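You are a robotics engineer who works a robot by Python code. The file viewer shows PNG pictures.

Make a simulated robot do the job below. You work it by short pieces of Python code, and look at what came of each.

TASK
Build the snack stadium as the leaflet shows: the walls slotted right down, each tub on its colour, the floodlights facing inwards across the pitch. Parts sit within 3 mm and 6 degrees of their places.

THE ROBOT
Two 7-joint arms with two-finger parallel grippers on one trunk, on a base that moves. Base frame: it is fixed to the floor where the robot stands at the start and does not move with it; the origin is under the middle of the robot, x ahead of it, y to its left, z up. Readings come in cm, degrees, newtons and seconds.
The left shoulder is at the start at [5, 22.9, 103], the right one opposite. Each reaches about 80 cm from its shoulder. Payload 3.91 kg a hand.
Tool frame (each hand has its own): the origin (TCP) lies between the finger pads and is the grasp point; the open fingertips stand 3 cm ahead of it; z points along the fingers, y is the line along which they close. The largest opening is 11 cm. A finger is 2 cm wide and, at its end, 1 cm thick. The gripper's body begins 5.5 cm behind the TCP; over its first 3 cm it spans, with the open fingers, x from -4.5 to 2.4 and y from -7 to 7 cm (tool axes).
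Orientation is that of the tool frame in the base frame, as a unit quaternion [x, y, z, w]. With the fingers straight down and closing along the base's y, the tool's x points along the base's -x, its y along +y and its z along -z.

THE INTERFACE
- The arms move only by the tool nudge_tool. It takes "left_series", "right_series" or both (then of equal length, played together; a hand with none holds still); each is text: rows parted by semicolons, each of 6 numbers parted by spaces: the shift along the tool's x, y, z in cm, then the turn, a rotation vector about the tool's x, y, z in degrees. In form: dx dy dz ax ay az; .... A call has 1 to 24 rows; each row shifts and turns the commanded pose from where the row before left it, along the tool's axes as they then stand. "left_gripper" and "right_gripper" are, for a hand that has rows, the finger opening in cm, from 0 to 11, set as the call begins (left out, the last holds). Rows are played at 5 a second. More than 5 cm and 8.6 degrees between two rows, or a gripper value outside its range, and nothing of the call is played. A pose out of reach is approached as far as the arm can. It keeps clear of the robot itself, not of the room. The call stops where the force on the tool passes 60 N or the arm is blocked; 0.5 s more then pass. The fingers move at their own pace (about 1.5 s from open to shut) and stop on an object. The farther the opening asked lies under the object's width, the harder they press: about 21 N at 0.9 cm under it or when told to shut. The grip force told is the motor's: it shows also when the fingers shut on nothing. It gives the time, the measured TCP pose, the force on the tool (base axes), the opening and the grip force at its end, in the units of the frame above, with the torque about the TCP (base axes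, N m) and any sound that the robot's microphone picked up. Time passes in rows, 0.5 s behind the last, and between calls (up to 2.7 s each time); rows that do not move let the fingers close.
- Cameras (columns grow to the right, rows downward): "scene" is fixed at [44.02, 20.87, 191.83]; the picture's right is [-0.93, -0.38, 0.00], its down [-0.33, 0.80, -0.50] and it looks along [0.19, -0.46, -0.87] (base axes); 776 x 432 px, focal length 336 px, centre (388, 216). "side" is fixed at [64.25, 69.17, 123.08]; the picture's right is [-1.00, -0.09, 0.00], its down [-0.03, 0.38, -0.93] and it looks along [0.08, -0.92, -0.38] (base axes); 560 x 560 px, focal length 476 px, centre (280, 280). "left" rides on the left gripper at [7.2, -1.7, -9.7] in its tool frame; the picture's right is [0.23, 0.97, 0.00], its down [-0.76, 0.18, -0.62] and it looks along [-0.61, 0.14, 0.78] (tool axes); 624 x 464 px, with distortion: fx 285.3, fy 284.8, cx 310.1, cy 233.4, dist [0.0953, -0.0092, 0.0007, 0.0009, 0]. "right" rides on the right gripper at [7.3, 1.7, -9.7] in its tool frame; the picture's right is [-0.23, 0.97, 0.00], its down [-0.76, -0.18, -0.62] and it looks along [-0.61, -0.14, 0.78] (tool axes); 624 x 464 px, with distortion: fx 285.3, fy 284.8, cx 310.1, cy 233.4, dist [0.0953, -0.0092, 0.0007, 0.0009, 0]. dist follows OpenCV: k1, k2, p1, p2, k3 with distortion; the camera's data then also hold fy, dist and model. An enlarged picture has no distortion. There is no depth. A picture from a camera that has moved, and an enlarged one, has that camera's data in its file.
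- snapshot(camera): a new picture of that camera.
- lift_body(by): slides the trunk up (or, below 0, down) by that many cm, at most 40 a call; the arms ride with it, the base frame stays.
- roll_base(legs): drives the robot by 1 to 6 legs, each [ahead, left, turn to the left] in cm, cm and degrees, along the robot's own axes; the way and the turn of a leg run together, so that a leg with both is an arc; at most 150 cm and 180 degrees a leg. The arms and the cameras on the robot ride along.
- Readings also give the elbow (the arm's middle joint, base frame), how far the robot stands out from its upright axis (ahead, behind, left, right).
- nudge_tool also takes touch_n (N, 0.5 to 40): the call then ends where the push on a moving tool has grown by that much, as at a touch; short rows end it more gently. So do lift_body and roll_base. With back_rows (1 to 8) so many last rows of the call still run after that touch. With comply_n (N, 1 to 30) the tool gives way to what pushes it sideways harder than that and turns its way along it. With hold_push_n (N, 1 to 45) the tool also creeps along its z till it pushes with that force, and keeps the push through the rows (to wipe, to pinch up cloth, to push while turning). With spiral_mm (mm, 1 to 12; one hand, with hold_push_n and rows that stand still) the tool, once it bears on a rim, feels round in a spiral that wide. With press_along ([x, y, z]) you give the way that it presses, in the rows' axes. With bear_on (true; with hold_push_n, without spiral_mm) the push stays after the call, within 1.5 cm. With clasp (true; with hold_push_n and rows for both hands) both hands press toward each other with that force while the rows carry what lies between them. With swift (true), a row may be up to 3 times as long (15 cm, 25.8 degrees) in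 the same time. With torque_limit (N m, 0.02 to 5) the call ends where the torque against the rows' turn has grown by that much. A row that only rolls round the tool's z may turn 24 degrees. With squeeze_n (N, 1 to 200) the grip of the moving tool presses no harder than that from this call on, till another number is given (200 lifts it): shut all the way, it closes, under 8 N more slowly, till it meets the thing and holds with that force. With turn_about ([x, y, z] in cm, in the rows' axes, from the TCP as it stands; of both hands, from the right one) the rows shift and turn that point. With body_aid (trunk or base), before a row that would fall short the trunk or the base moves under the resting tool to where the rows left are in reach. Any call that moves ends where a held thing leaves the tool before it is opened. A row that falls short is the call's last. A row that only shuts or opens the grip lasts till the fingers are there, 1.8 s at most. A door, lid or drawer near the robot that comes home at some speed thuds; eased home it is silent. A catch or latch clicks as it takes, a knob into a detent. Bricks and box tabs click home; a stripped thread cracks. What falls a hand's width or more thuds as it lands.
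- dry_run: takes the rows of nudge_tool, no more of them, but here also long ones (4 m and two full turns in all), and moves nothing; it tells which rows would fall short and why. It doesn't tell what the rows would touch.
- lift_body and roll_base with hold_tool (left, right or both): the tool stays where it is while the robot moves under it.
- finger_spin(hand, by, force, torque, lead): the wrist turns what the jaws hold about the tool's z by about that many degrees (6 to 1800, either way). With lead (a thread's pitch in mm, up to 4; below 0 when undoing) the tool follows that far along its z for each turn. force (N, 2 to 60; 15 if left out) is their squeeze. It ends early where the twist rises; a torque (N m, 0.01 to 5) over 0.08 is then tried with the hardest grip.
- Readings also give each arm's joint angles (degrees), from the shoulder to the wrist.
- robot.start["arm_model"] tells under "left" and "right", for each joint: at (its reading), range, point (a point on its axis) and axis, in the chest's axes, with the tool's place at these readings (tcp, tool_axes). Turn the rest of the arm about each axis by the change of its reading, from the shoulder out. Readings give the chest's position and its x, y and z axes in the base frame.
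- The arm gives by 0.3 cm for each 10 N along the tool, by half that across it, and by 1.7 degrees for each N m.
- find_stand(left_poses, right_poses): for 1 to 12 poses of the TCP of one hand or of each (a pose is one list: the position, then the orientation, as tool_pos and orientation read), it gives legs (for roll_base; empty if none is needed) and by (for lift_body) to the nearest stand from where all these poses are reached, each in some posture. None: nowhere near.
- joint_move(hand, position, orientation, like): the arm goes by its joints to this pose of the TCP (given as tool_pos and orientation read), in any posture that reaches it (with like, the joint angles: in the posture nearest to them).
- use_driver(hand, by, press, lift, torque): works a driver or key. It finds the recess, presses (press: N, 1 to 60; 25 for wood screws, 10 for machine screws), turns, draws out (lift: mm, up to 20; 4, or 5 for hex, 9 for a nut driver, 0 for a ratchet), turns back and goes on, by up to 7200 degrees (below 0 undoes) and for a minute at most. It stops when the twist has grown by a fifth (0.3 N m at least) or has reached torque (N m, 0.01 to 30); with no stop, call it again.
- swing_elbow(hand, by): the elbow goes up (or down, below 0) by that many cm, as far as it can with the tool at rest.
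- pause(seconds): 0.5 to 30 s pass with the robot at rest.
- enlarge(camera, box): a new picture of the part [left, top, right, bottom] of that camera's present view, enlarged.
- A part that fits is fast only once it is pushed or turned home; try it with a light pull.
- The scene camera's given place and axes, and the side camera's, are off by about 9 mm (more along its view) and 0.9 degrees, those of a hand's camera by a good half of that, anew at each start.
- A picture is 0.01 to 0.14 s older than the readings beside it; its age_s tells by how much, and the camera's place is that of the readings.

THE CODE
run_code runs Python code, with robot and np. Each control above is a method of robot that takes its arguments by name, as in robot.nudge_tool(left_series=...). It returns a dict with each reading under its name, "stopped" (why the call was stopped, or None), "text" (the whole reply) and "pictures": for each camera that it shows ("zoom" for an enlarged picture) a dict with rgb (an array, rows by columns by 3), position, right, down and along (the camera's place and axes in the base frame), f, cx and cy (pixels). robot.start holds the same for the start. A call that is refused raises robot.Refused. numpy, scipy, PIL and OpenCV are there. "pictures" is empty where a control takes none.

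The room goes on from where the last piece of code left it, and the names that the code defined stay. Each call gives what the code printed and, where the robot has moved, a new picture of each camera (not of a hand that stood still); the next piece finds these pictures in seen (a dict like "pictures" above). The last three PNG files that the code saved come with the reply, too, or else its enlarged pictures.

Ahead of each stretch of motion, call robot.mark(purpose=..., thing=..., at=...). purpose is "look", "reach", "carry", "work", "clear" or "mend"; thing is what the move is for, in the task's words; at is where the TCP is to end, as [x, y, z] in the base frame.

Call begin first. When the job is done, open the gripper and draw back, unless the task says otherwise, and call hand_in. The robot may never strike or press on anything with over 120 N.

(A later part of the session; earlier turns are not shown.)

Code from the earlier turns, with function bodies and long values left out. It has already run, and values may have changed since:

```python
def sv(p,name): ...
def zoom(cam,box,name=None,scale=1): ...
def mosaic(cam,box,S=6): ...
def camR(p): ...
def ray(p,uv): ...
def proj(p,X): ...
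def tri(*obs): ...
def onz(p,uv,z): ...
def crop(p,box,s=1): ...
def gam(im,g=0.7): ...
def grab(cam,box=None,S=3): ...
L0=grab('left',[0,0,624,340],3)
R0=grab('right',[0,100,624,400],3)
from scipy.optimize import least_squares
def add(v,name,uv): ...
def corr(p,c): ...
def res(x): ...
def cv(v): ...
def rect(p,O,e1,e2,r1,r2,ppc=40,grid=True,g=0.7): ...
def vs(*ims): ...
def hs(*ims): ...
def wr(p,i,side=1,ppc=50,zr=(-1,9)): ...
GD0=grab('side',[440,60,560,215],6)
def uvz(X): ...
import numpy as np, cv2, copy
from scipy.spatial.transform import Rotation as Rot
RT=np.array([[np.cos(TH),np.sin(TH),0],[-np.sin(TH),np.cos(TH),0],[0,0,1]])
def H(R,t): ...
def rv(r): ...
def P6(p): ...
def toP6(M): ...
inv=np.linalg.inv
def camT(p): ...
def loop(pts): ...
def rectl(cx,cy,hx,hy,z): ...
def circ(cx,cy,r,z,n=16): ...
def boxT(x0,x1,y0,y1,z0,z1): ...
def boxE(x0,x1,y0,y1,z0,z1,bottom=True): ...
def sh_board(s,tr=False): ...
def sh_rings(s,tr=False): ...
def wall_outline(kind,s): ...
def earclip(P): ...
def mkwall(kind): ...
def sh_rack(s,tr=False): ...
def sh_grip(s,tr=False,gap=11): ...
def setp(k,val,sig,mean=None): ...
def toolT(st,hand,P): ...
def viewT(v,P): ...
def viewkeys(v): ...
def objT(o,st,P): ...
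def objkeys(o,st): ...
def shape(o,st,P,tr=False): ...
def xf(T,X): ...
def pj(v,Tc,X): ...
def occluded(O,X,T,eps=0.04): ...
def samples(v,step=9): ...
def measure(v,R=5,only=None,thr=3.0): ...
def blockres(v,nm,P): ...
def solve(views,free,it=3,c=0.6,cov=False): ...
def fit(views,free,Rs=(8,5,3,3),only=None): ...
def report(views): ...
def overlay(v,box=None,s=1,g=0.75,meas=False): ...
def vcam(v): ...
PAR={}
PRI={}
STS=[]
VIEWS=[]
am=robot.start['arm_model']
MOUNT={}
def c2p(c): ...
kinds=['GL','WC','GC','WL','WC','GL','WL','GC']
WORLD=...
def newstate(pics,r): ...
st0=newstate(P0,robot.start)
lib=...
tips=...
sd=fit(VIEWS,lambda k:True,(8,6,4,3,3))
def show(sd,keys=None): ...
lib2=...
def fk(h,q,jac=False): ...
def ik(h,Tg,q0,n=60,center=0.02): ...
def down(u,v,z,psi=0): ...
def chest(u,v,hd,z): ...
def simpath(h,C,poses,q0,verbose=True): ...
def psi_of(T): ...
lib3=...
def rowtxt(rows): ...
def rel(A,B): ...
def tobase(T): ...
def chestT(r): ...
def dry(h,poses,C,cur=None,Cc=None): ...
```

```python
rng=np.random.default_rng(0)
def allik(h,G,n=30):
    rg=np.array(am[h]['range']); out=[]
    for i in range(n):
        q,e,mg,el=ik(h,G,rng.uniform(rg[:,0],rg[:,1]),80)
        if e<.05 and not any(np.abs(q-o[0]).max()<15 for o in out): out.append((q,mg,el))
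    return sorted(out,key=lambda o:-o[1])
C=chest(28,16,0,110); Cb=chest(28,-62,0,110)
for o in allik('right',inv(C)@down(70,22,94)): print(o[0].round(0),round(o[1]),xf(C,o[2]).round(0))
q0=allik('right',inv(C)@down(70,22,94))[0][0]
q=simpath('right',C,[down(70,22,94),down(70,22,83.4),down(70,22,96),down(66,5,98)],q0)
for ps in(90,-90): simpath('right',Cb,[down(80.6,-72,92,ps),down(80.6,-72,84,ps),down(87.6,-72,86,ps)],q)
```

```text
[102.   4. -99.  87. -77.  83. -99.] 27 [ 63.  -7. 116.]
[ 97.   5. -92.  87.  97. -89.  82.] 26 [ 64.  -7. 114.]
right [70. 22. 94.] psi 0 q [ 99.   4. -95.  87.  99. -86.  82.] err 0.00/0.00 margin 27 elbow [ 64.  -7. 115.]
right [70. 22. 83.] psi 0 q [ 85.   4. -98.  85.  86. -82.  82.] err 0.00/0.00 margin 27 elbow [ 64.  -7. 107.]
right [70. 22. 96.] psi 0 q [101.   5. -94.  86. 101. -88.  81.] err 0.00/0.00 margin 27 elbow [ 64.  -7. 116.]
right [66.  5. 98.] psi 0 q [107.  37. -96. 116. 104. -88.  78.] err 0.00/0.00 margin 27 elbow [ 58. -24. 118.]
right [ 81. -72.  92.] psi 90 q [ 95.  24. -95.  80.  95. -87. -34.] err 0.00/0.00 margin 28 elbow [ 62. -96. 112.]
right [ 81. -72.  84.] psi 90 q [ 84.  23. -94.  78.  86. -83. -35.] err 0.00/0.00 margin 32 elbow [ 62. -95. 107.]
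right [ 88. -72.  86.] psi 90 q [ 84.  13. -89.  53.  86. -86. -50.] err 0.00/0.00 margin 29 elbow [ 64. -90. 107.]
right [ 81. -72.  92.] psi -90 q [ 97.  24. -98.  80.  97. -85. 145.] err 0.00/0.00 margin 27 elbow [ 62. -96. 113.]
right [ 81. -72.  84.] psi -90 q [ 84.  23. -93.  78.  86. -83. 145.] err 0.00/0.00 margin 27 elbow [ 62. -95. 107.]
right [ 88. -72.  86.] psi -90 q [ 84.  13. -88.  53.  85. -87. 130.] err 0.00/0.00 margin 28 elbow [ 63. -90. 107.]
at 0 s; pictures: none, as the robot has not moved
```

```python
lib4=r'''
LAST={'r':robot.start}
def mark(purpose,thing,T): robot.mark(purpose=purpose,thing=thing,at=[float(x) for x in (RT.T@(T[:3,3] if np.ndim(T)==2 else np.array(T,float))).round(1)])
def cur(h):
    p=robot.snapshot(camera=h)['pictures'][h]; return camT(p)@inv(MOUNT[h])
def fmt(T):
    p=toP6(T@inv(np.diag([-1.,1,-1,1]))); return '[%.2f %.2f %.2f | %.2f %.2f %.2f]'%tuple(p)
def brief(r,hands=('left','right')):
    LAST['r']=r
    print('t',r.get('time_s'),'stopped',r['stopped'],'| chest',toP6(chestT(r)).round(2) if 'chest position' in r else '')
    for h in hands:
        if h+'_tool_pos' not in r: continue
        T=H(RT@Rot.from_quat(r[h+'_orientation']).as_matrix(),RT@np.array(r[h+'_tool_pos']))
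        print(' ',h,fmt(T),'F',(RT@np.array(r[h+'_ft_force'])).round(1),'M',(RT@np.array(r[h+'_moment'])).round(2),'gap',r[h+'_finger_gap'],r[h+'_grip_force'],'q',np.round(r[h+'_joint angles']).astype(int))
    ex=[l for l in r['text'].split('\n') if not l.startswith(('left_','right_','time_s','trunk travel','robot x','stands out','chest '))]
    if ex: print('  >>',' / '.join(ex))
def drive(u,v,hd):
    C=chestT(LAST['r']); p=toP6(C); d=C[:2,:2].T@(np.array([u,v])-p[:2]); th=np.radians(hd-p[5])
    Vm=np.eye(2) if abs(th)<1e-4 else np.array([[np.sin(th),np.cos(th)-1],[1-np.cos(th),np.sin(th)]])/th
    l=np.linalg.solve(Vm,d); leg=[round(float(l[0]),1),round(float(l[1]),1),round(float(np.degrees(th)),1)]; print('leg',leg)
    r=robot.roll_base(legs=[leg]); brief(r); return r
def lerp(A,B,s):
    d=Rot.from_matrix(A[:3,:3].T@B[:3,:3]).as_rotvec(); return H(A[:3,:3]@Rot.from_rotvec(d*s).as_matrix(),A[:3,3]*(1-s)+B[:3,3]*s)
def dist(A,B,vm,wm):
    r=rel(A,B); return max(np.linalg.norm(r[:3])/vm,np.linalg.norm(r[3:])/wm)
def path(W,blend=3,vm=4.5,wm=8,n=None,ramp=2.5):
    # rounded polyline through poses W, eased at both ends
    D=[W[0]]; bl=np.broadcast_to(blend,(max(len(W)-2,1),))
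    for i in range(1,len(W)):
        if i<len(W)-1:
            la=np.linalg.norm(W[i][:3,3]-W[i-1][:3,3]); lb=np.linalg.norm(W[i][:3,3]-W[i+1][:3,3]); b=bl[i-1]
            A=lerp(W[i],W[i-1],min(.5 if i>1 else .9,b/max(la,1e-6))); B=lerp(W[i],W[i+1],min(.5 if i<len(W)-2 else .9,b/max(lb,1e-6)))
            S=D[-1]; D+=[lerp(S,A,s) for s in np.linspace(0,1,12)[1:]]
            D+=[lerp(lerp(A,W[i],s),lerp(W[i],B,s),s) for s in np.linspace(0,1,12)[1:]]
        else:
            S=D[-1]; D+=[lerp(S,W[i],s) for s in np.linspace(0,1,12)[1:]]
    L=np.r_[0,np.cumsum([dist(D[i],D[i+1],vm,wm)+1e-9 for i in range(len(D)-1)])]
    for N in range(n or 2,200):
        w=np.minimum(1,np.minimum(np.arange(N)+.7,N-np.arange(N)-.3)/ramp)
        if w.max()/w.sum()*L[-1]<=1: break
    out=[]
    for s in np.cumsum(w)/w.sum()*L[-1]:
        i=min(np.searchsorted(L,s),len(L)-1); i=max(i,1); out.append(lerp(D[i-1],D[i],min(1,(s-L[i-1])/(L[i]-L[i-1]))))
    return out
def torows(A,Ps):
    rows=[]
    for B in Ps: rows.append(rel(A,B)); A=B
    return rows
def play(rows,grips={},quiet=False,**kw):
    n=max(len(r) for r in rows.values()); rows={h:list(r)+[np.zeros(6)]*(n-len(r)) for h,r in rows.items()}
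    k=int(np.ceil(n/24)); m=int(np.ceil(n/k))
    for i in range(0,n,m):
        a={h+'_series':rowtxt(r[i:i+m]) for h,r in rows.items()}
        if i==0: a.update({h+'_gripper':g for h,g in grips.items() if g is not None})
        r=robot.nudge_tool(**a,**kw)
        if r['stopped']: break
    LAST['r']={**LAST['r'],**r}
    if not quiet or r['stopped']: brief(LAST['r'],tuple(rows))
    return r
def go(h,W,grip=None,blend=3,vm=4.5,wm=8,n=None,check=True,hold=0,ramp=2.5,**kw):
    A=cur(h); rows=torows(A,path([A]+list(W),blend,vm,wm,n,ramp))+[np.zeros(6)]*hold
    if check:
        t=robot.dry_run(**{h+'_series':rowtxt(rows if len(rows)<=24 else torows(A,W))})['text']
        if 'every row is in reach' not in t: raise RuntimeError(t)
    r=play({h:rows},{h:grip},**kw); T=cur(h); print('  now',fmt(T),'err(tool)',rel(W[-1],T).round(3),'rows',len(rows)); return r
def look(hands=(),scene=None,side=None,S=3,box=None):
    pics={h:robot.snapshot(camera=h)['pictures'][h] for h in('left','right')}
    st=newstate(pics,LAST['r'])
    for h in hands: st['views'].append(grab(h,box or [10,8,614,300],S))
    for cam,bx in(('scene',scene),('side',side)):
        for b_ in ([bx] if bx and np.ndim(bx)==1 else (bx or [])): st['views'].append(grab(cam,b_,6))
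    for v in st['views']: v['st']=st
    return st
'''
open('lib4.py','w').write(lib3+lib4); exec(lib4)
mark('reach','white long wall',[69,8,120])
r=robot.lift_body(by=10); brief(r)
r=drive(28,16,0)
for h in('left','right'): print(h,fmt(cur(h)))
```

```text
t 1.8 stopped None | chest [  0.     0.05 112.91   0.01   0.01  17.5 ]
  left [41.38 4.87 120.37 | 0.00 0.00 17.61] F [ 0.5  0.4 -0.4] M [-0.03  0.01 -0.01] gap 10.99 0.0 q [ 114   -6  -70   63  105 -115   76]
  right [36.45 -20.31 121.87 | 0.11 0.00 17.39] F [-0.3  0.  -0.4] M [0.   0.03 0.02] gap 11.01 0.0 q [   0  123   39  112  -43  106 -138]
leg [30.2, 11.5, -17.5]
t 4.3 stopped None | chest [ 27.65  15.92 112.96  -0.    -0.01  -0.02]
  left [68.36 8.16 120.43 | 0.00 0.00 0.14] F [ 0.7 -0.6  0.1] M [-0.02  0.02  0.  ] gap 10.99 0.0 q [ 114   -6  -70   63  105 -115   76]
  right [56.17 -14.43 121.91 | 0.00 0.00 0.01] F [ 0.1 -0.1 -0.1] M [-0.03 -0.01  0.  ] gap 11.01 0.0 q [   0  123   39  112  -42  106 -138]
left [68.59 8.18 120.45 | 0.03 -0.07 0.08]
right [56.06 -14.30 121.94 | 0.02 -0.05 -0.17]
at 4 s; pictures: scene, right, left, side
```

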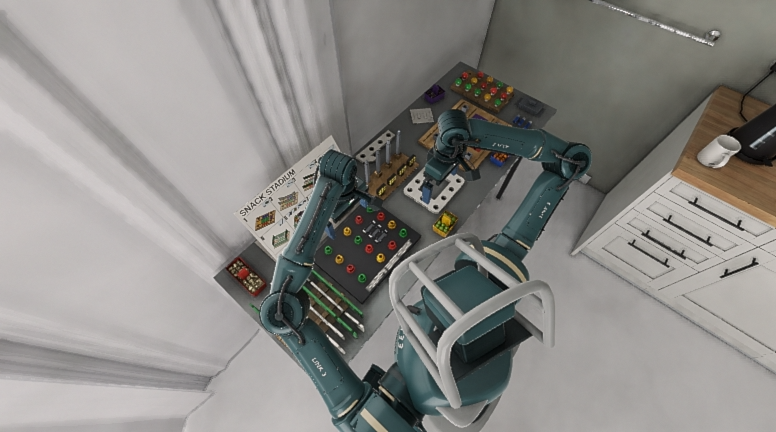

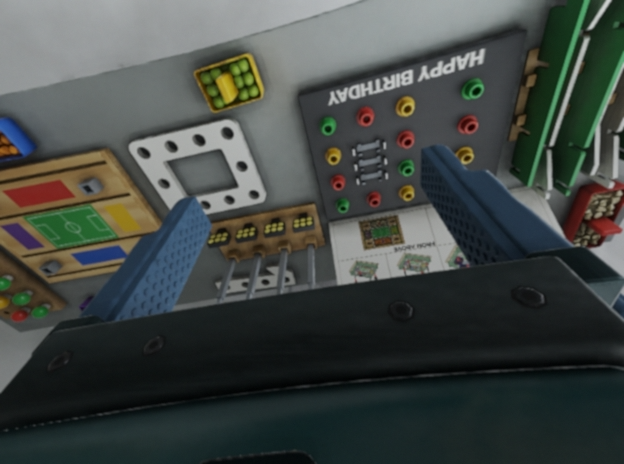

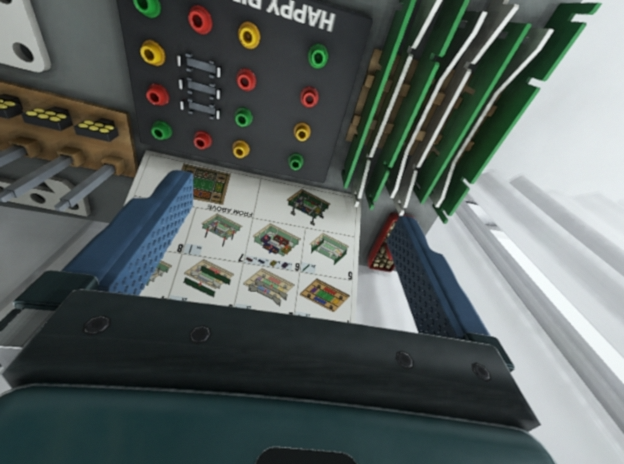

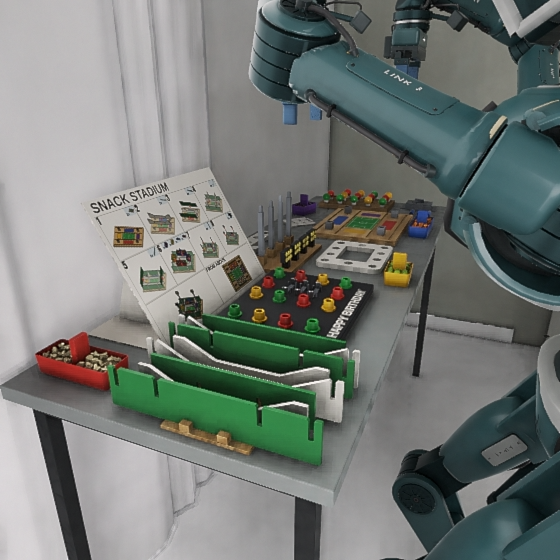

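```python
st1=look(('left','right'),side=[[270,60,440,135]])
for st in STS:
    for h in('left','right'): PRI['n_%s_%d'%(h,st['id'])][1][:]=[.08]*3+[.1]*3
VIEWS+=st1['views']
fit(st1['views'],lambda k:k.startswith('n_'),(12,8))
sd=fit(VIEWS,lambda k:True,(6,4,3,3)); report(VIEWS); show(sd,lambda k:k[0] in 'cnb' or k in('w3','w6','s_grip'))
for st in STS:
    for h in('left','right'): print(st['id'],h,'reading-cam',rel(st['T'][h],st['Tr'][h]))
overlay(st1['views'][0]).save('a.png');overlay(st1['views'][1]).save('b.png')
```

```text
scene 0 board:490/0.12 rings:224/0.22 holes:160/0.08 w0:149/0.18 w1:78/0.15 w2:86/0.11 w3:98/0.21 w4:103/0.16 w5:140/0.09 w6:145/0.16 w7:109/0.14
side 0 board:383/0.20 rings:224/0.43 holes:160/0.08 gripL:21/0.68 w0:478/0.26 w1:120/0.16 w2:123/0.14 w3:256/0.20 w4:231/0.16 w5:360/0.32 w6:157/0.26 w7:97/0.17
left 0 rings:151/0.32 gripL:107/0.44 w0:21/0.16 w1:22/0.33 w2:44/0.15 w3:52/0.39 w4:42/0.28 w5:68/0.19 w6:93/0.26 w7:97/0.12
right 0 board:272/0.18 rings:40/0.39 holes:93/0.20 gripR:124/0.49 w3:39/0.17 w5:29/0.19 w6:25/0.21
side 0 gripL:85/0.36 gripR:26/0.05
left 1 rings:214/0.28 holes:22/0.17 gripL:131/0.45 w0:201/0.26 w1:136/0.21 w2:112/0.11 w3:158/0.20 w4:142/0.21 w5:162/0.11 w6:151/0.13 w7:121/0.08
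right 1 board:393/0.11 rings:203/0.30 holes:142/0.15 gripR:145/0.39 w2:9/0.44 w3:63/0.29 w4:49/0.25 w5:116/0.31 w6:134/0.27 w7:131/0.11
side 1 gripL:41/0.55 gripR:13/0.83
c_scene [ 0.476  0.595 -2.465 -0.42   0.245 -0.207] sd [0.079 0.071 0.07  0.026 0.041 0.058]
c_side [ 0.154  0.383  0.04   0.223 -0.275 -0.016] sd [0.109 0.067 0.063 0.015 0.061 0.027]
c_left [ 0.524 -0.706 -1.281  0.38   0.367  0.111] sd [0.02  0.037 0.042 0.067 0.068 0.059]
c_right [ 0.253  0.165  0.014  0.496 -0.15  -0.214] sd [0.021 0.036 0.045 0.068 0.074 0.059]
board [ 75.589 -71.944  79.584   0.002   0.012  -0.141] sd [0.087 0.061 0.069 0.016 0.016 0.067]
s_grip [0.989 3.009 0.085] sd [0.005 0.049 0.008]
w3 [70.078 31.166 78.649 -0.081  0.002 -0.14 ] sd [0.059 0.05  0.067 0.075 0.013 0.066]
w6 [70.058 22.182 78.644  0.011 -0.006 -0.15 ] sd [0.052 0.049 0.067 0.079 0.013 0.066]
n_left_0 [-0.024  0.001  0.004 -0.105 -0.015  0.011] sd [0.043 0.043 0.042 0.059 0.067 0.061]
n_right_0 [-0.004  0.057 -0.037  0.047  0.031 -0.02 ] sd [0.043 0.046 0.044 0.059 0.068 0.062]
n_left_1 [ 0.052 -0.002  0.033  0.022  0.041  0.075] sd [0.044 0.046 0.043 0.058 0.068 0.062]
n_right_1 [-0.094 -0.086 -0.003  0.007  0.028 -0.014] sd [0.043 0.042 0.042 0.059 0.067 0.062]
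0 left reading-cam [-0.061 -0.113 -0.01  -0.04   0.009 -0.035]
0 right reading-cam [ 0.021  0.089 -0.048 -0.037  0.037 -0.058]
1 left reading-cam [ 0.229 -0.016  0.019  0.027  0.067 -0.054]
1 right reading-cam [-0.106 -0.126  0.025  0.019  0.046 -0.176]
at 4 s; pictures: a.png, b.png
```

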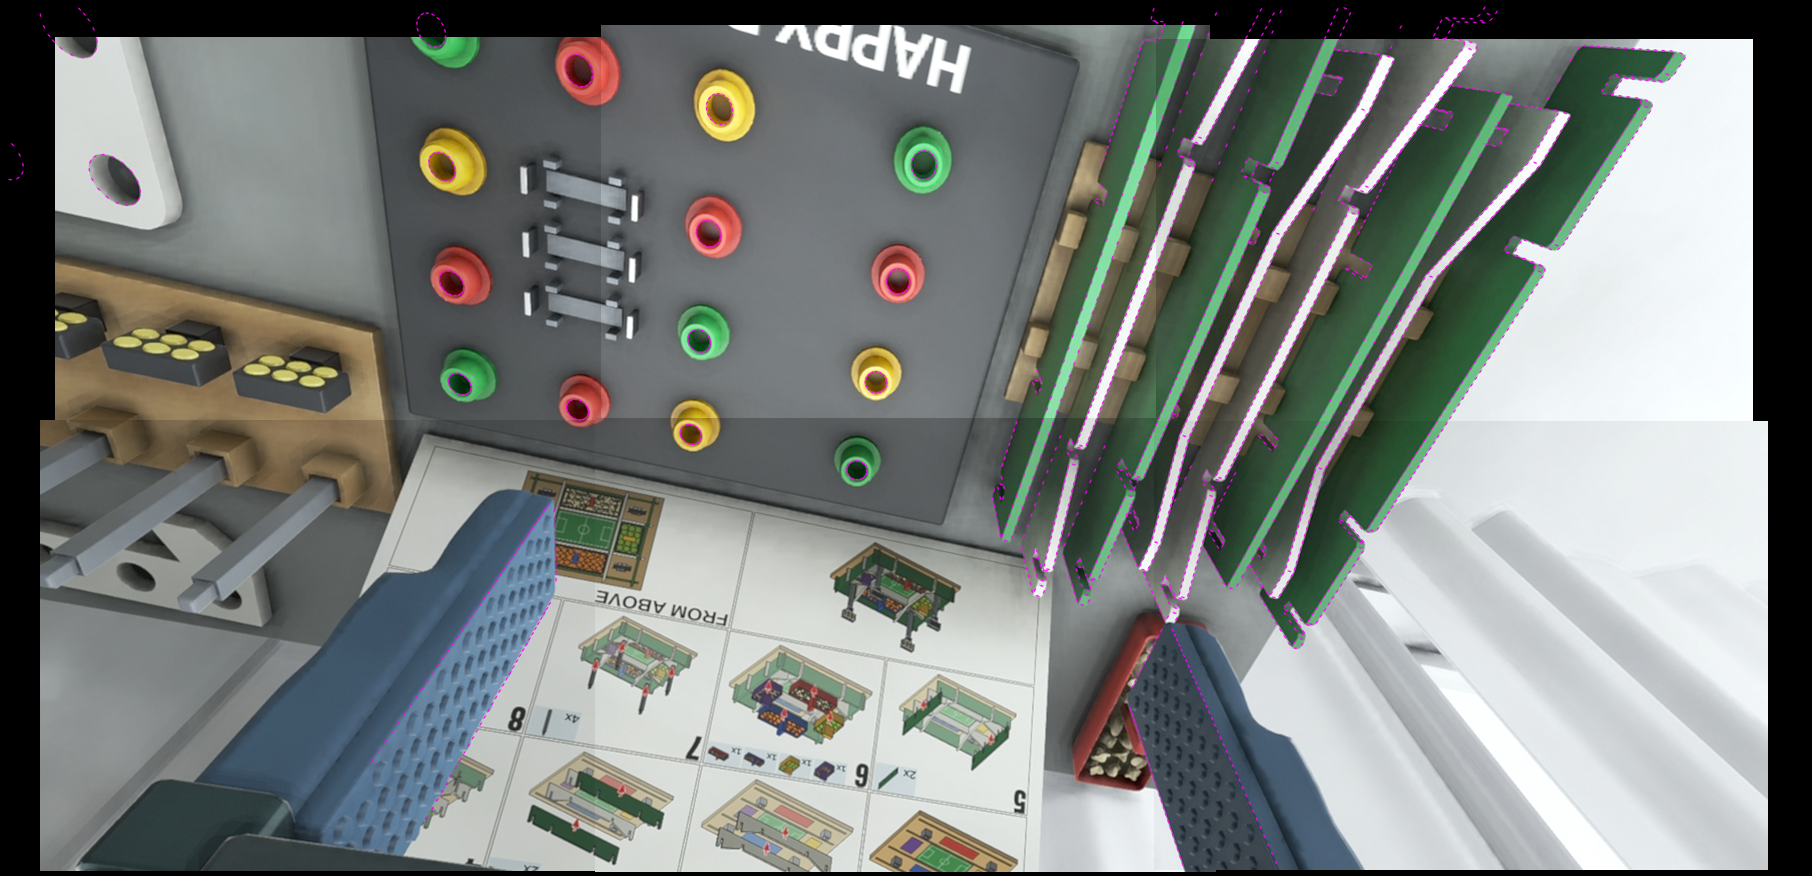

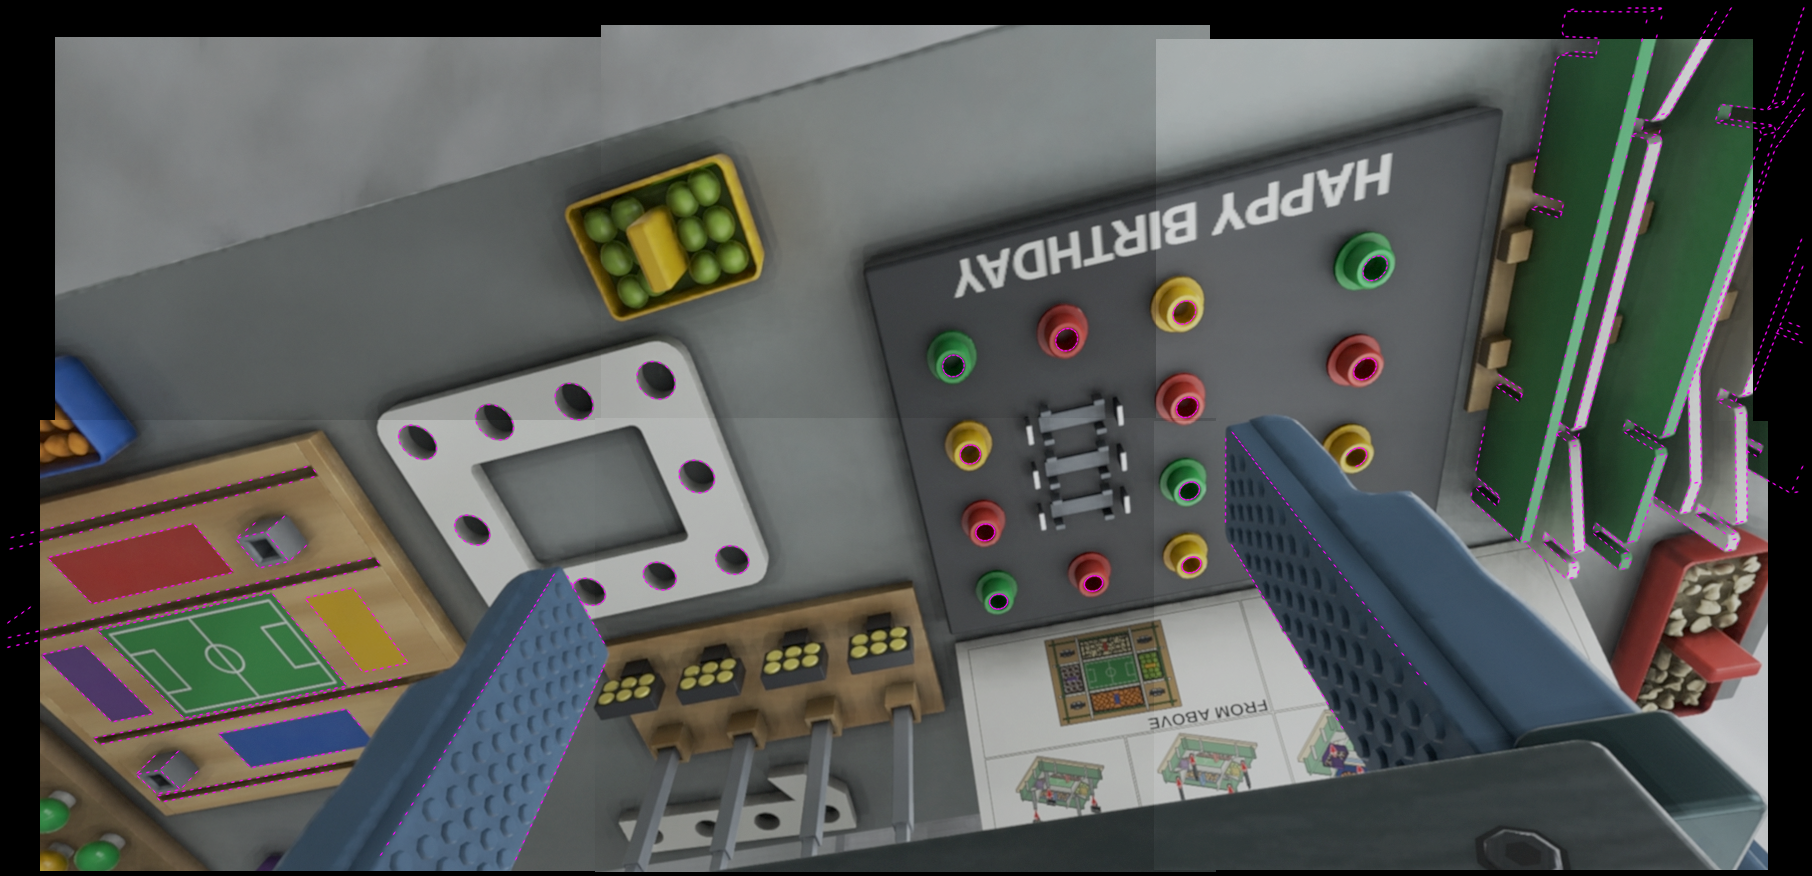

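```python
ims=[]
for v,h in((L0,'left'),(R0,'right')):
    T=toolT(st0,h,PAR)
    ims.append(rect(vcam(v),xf(T,np.array([.9,0,0])),T[:3,1],-T[:3,2],(-8.5,8.5),(-4,6),70))
vs(*ims).save('a.png')
zoom('left',[165,160,245,220],'b.png',1.5); zoom('left',[270,180,350,240],'c.png',1.5)
```

```text
at 4 s; pictures: a.png, b.png, c.png
```

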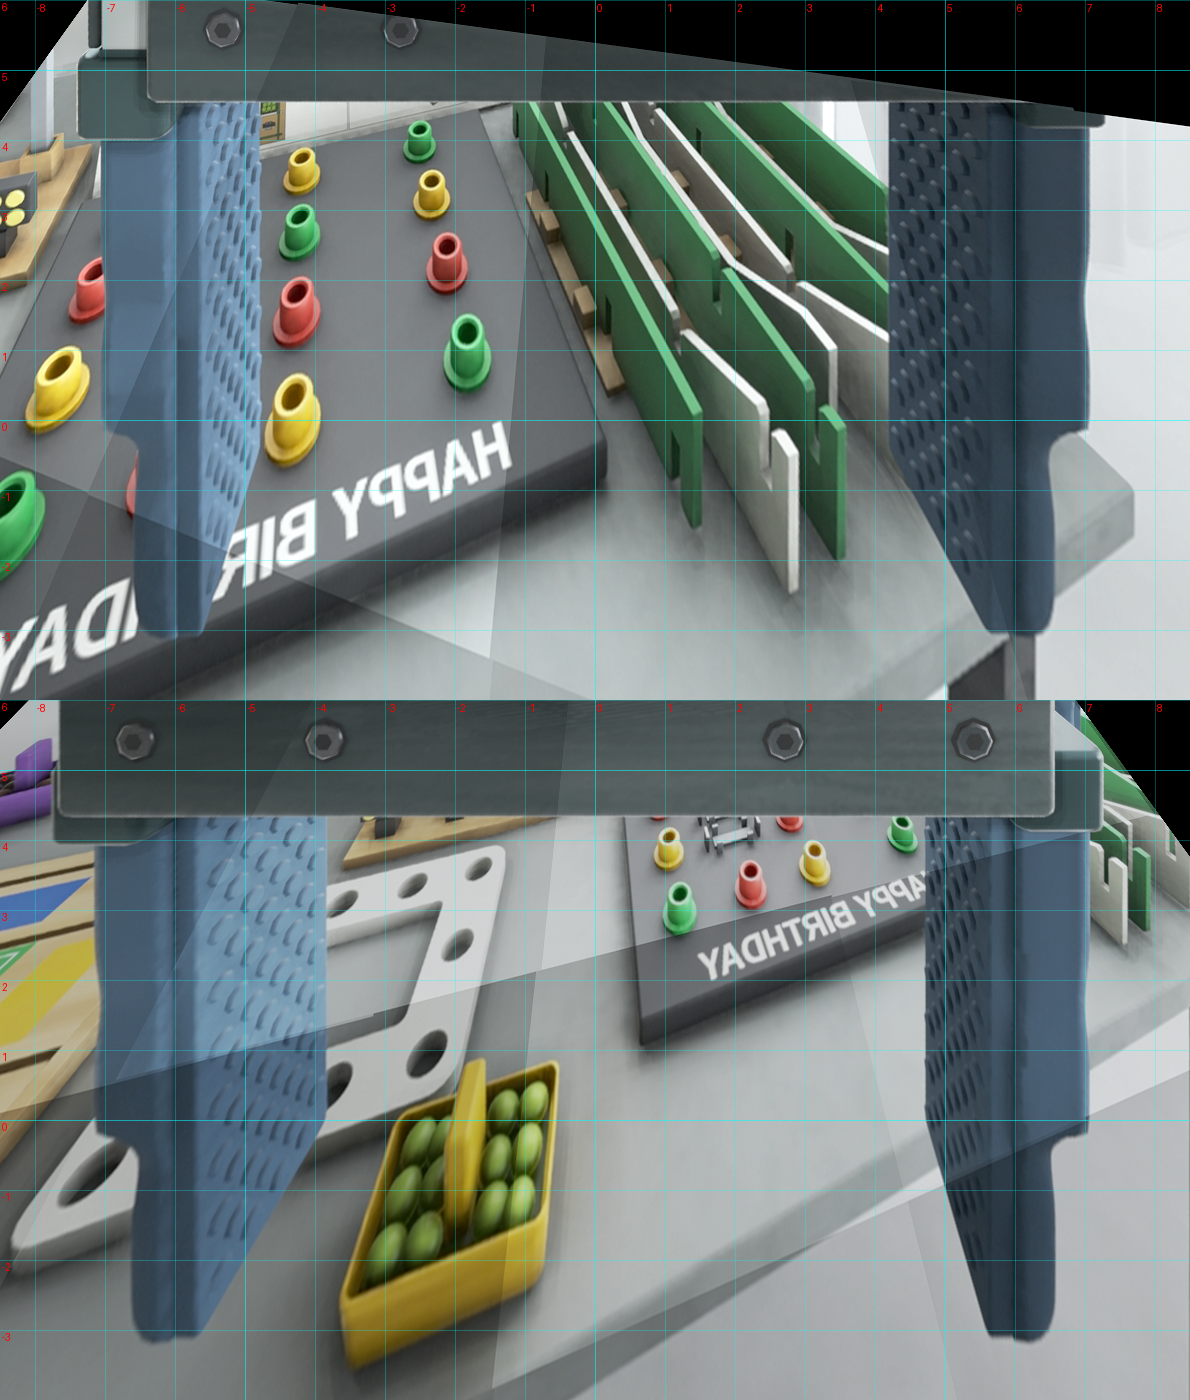

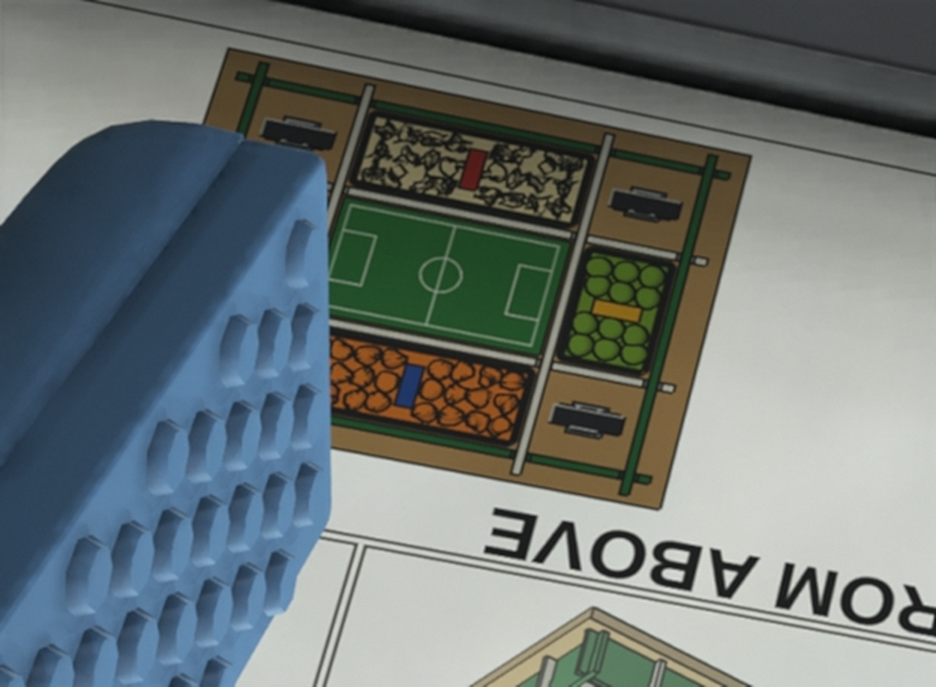

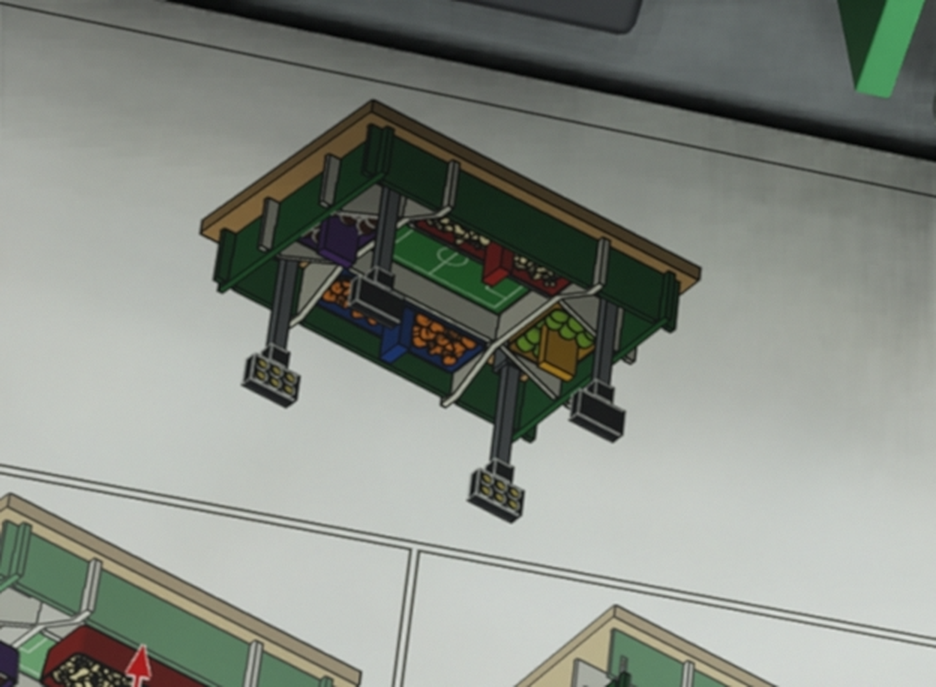

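```python
lib5=r'''
def newstate(pics,r):
    Tr={h:H(RT@Rot.from_quat(r[h+'_orientation']).as_matrix(),RT@np.array(r[h+'_tool_pos'])) for h in('left','right')}
    Tc={h:camT(pics[h])@inv(MOUNT[h]) for h in('left','right')}
    st=dict(id=len(STS),world=copy.deepcopy(WORLD),T={h:lerp(Tc[h],Tr[h],.4) for h in Tr},Tc=Tc,gap={h:r[h+'_finger_gap'] for h in Tr},Tr=Tr,r={k:v for k,v in r.items() if k!='pictures'},views=[])
    for h in('left','right'): setp('n_%s_%d'%(h,st['id']),np.zeros(6),[.06]*3+[.07]*3)
    STS.append(st); return st
def cur(h):
    r=LAST['r']; p=robot.snapshot(camera=h)['pictures'][h]
    return lerp(camT(p)@inv(MOUNT[h]),H(RT@Rot.from_quat(r[h+'_orientation']).as_matrix(),RT@np.array(r[h+'_tool_pos'])),.4)
def go(h,W,grip=None,blend=3,vm=4.5,wm=8,n=None,check=True,hold=0,ramp=2.5,A=None,**kw):
    if A is None: A=cur(h)
    rows=torows(A,path([A]+list(W),blend,vm,wm,n,ramp))+[np.zeros(6)]*hold
    if check:
        t=robot.dry_run(**{h+'_series':rowtxt(rows if len(rows)<=24 else torows(A,W))})['text']
        if 'every row is in reach' not in t: raise RuntimeError(t)
    r=play({h:rows},{h:grip},**kw); T=cur(h); print('  now',fmt(T),'err(tool)',rel(W[-1],T).round(3),'rows',len(rows)); return r
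def up(T,dz,du=0,dv=0):
    T=T.copy(); T[:3,3]+=[du,dv,dz]; return T
GZ=dict(WL=1.7,GL=4.0,WC=1.15,GC=3.45)
def wallgrasp(i):
    p=PAR['w%d'%i]; return down(p[0],p[1],p[2]+GZ[kinds[i]]+3,p[5])
'''
open('lib5.py','w').write(lib5); exec(lib5)
G=wallgrasp(3); Hv=G.copy(); Hv[2,3]=90
mark('reach','white long wall',G)
go('left',[up(Hv,6),Hv],grip=1.5,blend=8)
st=look(('left',),side=[[150,225,340,400]]); VIEWS+=st['views']
fit(st['views'],lambda k:k.startswith('n_'),(12,8))
sd=fit(VIEWS,lambda k:True,(5,4,3)); report(st['views']); show(sd,lambda k:k[0] in 'cb' or k in('w3','w6','s_grip','n_left_2'))
print(fmt(toolT(st,'left',PAR)),fmt(wallgrasp(3)))
overlay(st['views'][0]).save('a.png');overlay(st['views'][1]).save('b.png')
```

```text
t 6.9 stopped None | chest [ 27.66  15.83 113.15  -0.     0.01  -0.03]
  left [70.16 31.31 89.96 | 0.10 0.13 0.01] F [-0.8  0.1 -0.9] M [-0.02 -0.01  0.  ] gap 1.49 0.0 q [ 91  42 -99 109  88 -82  68]
  >> left joints allow a turn about the tool's z of: [240.0, -100.0]
  now [70.20 31.25 89.97 | 0.05 0.18 0.03] err(tool) [-0.122  0.081  0.031 -0.047  0.175 -0.171] rows 11
left 2 gripL:71/0.85 w0:166/0.25 w1:174/0.11 w2:91/0.28 w3:108/0.25 w4:129/0.12 w5:128/0.22 w6:124/0.13 w7:133/0.20
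side 2 rings:141/0.38 holes:10/0.76 gripL:52/0.36 w0:111/0.37 w1:27/0.21 w2:75/0.18 w3:174/0.26 w4:230/0.21 w5:247/0.37 w6:75/0.15 w7:66/0.23
c_scene [ 0.466  0.624 -2.405 -0.401  0.263 -0.195] sd [0.068 0.066 0.064 0.025 0.035 0.047]
c_side [ 0.152  0.385  0.111  0.229 -0.26  -0.013] sd [0.081 0.061 0.05  0.014 0.049 0.022]
c_left [ 0.541 -0.709 -1.265  0.388  0.323  0.16 ] sd [0.015 0.034 0.041 0.05  0.052 0.051]
c_right [ 0.257  0.165  0.023  0.504 -0.166 -0.211] sd [0.02  0.036 0.043 0.068 0.071 0.056]
board [ 75.565 -71.973  79.584   0.001   0.011  -0.154] sd [0.08  0.052 0.065 0.016 0.016 0.055]
s_grip [0.988 3.008 0.081] sd [0.005 0.049 0.005]
w3 [70.078 31.13  78.65   0.025  0.007 -0.165] sd [0.041 0.038 0.062 0.056 0.012 0.054]
w6 [70.056 22.137 78.644 -0.018 -0.003 -0.169] sd [0.037 0.037 0.061 0.063 0.012 0.054]
n_left_2 [-0.009  0.046 -0.005 -0.004  0.011  0.045] sd [0.041 0.037 0.036 0.045 0.049 0.045]
[70.21 31.29 89.97 | 0.05 0.19 -0.01] [70.08 31.13 83.35 | 0.00 0.00 -0.16]
at 7 s; pictures: scene, left, side, a.png, b.png
```

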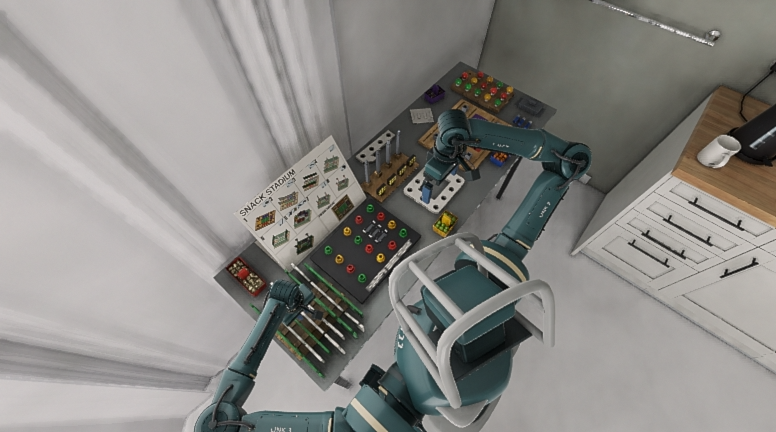

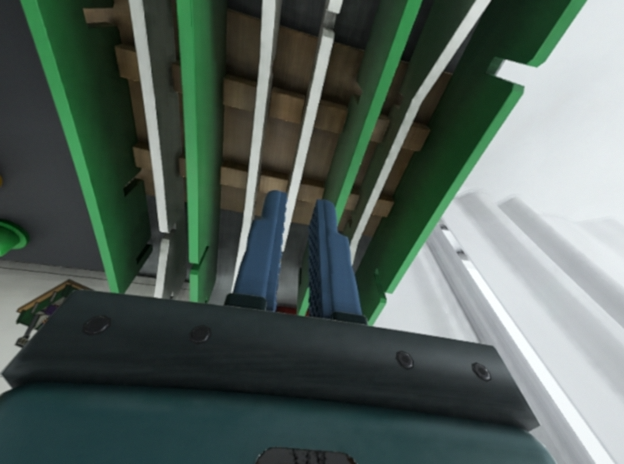

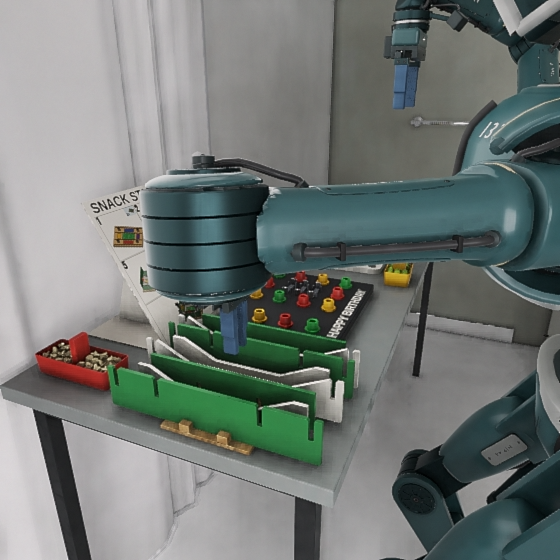

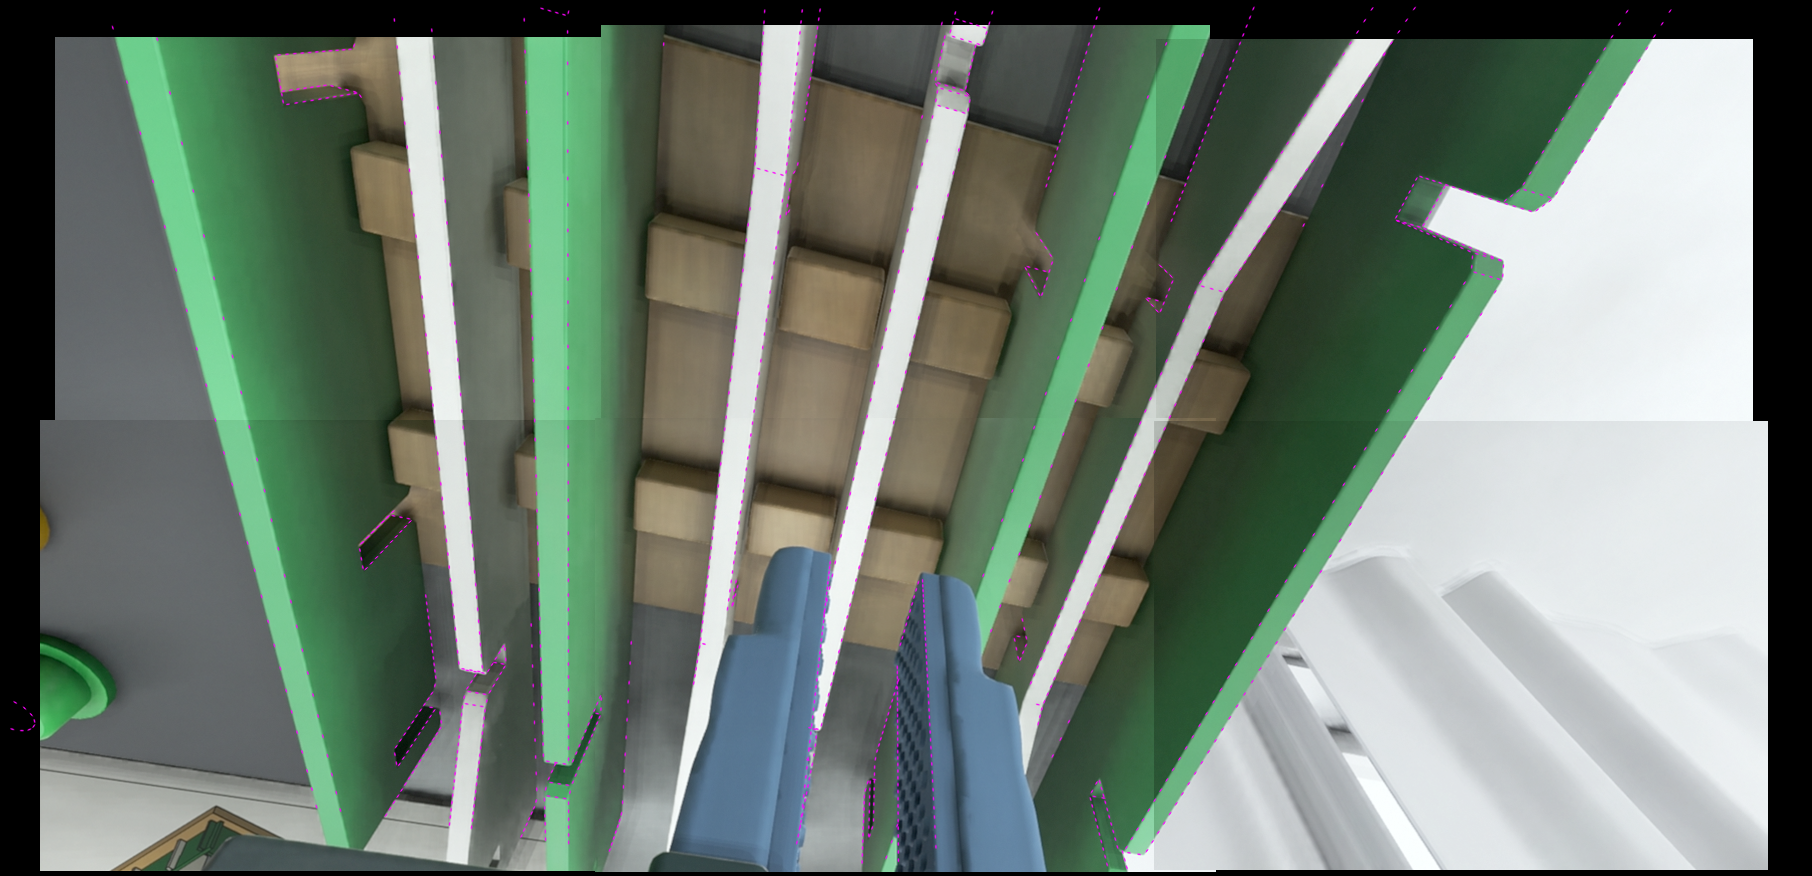

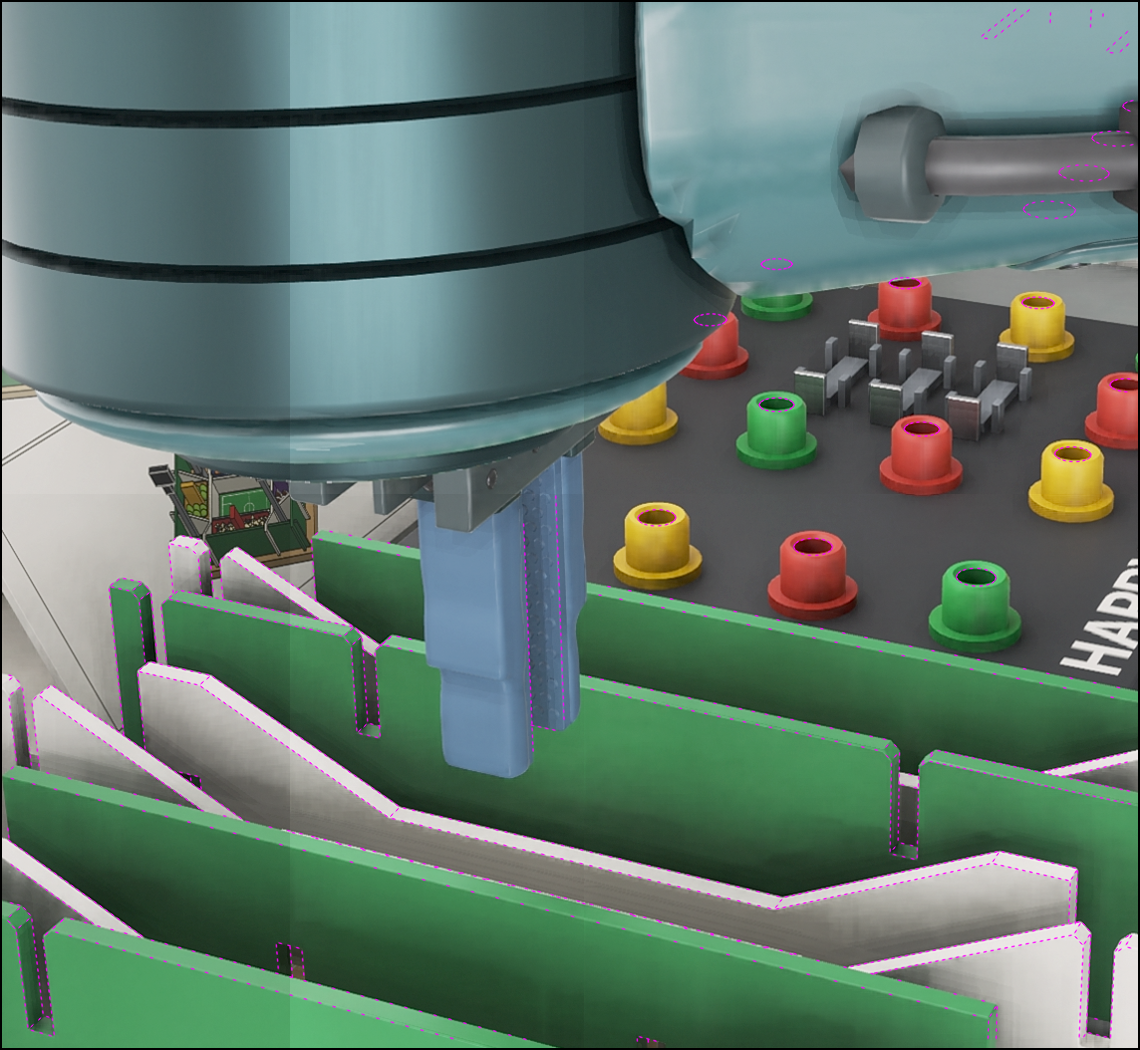

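```python
G=wallgrasp(3)
go('left',[up(G,3.5),G],A=toolT(st,'left',PAR),vm=2,blend=2)
st=look(('left',),box=[110,8,520,300]); 
fit(st['views'],lambda k:k.startswith('n_'),(8,5,3)); print(fmt(toolT(st,'left',PAR)),fmt(G)); VIEWS+=st['views']
err=rel(G,toolT(st,'left',PAR)); print(err)
if abs(err[1])<.15:
    play({'left':[np.zeros(6)]},{'left':0})
```

```text
t 8.4 stopped None | chest [ 27.69  15.97 113.25   0.01   0.    -0.03]
  left [70.09 30.85 83.38 | -0.34 -0.05 -0.45] F [ 0.7  0.  -0.2] M [-0.03  0.03  0.  ] gap 1.49 0.2 q [  84   40 -103  106   81  -75   68]
  >> left joints allow a turn about the tool's z of: [240.0, -100.0]
  now [70.06 30.89 83.33 | -0.34 -0.08 -0.46] err(tool) [ 0.02  -0.24   0.016  0.339 -0.076  0.299] rows 6
[70.10 30.89 83.33 | -0.28 -0.14 -0.51] [70.08 31.13 83.35 | 0.00 0.00 -0.16]
[-0.025 -0.236  0.017  0.279 -0.138  0.342]
at 8 s; pictures: scene, left, side, 133_zoom.png, 134_zoom.png, 135_zoom.png
```

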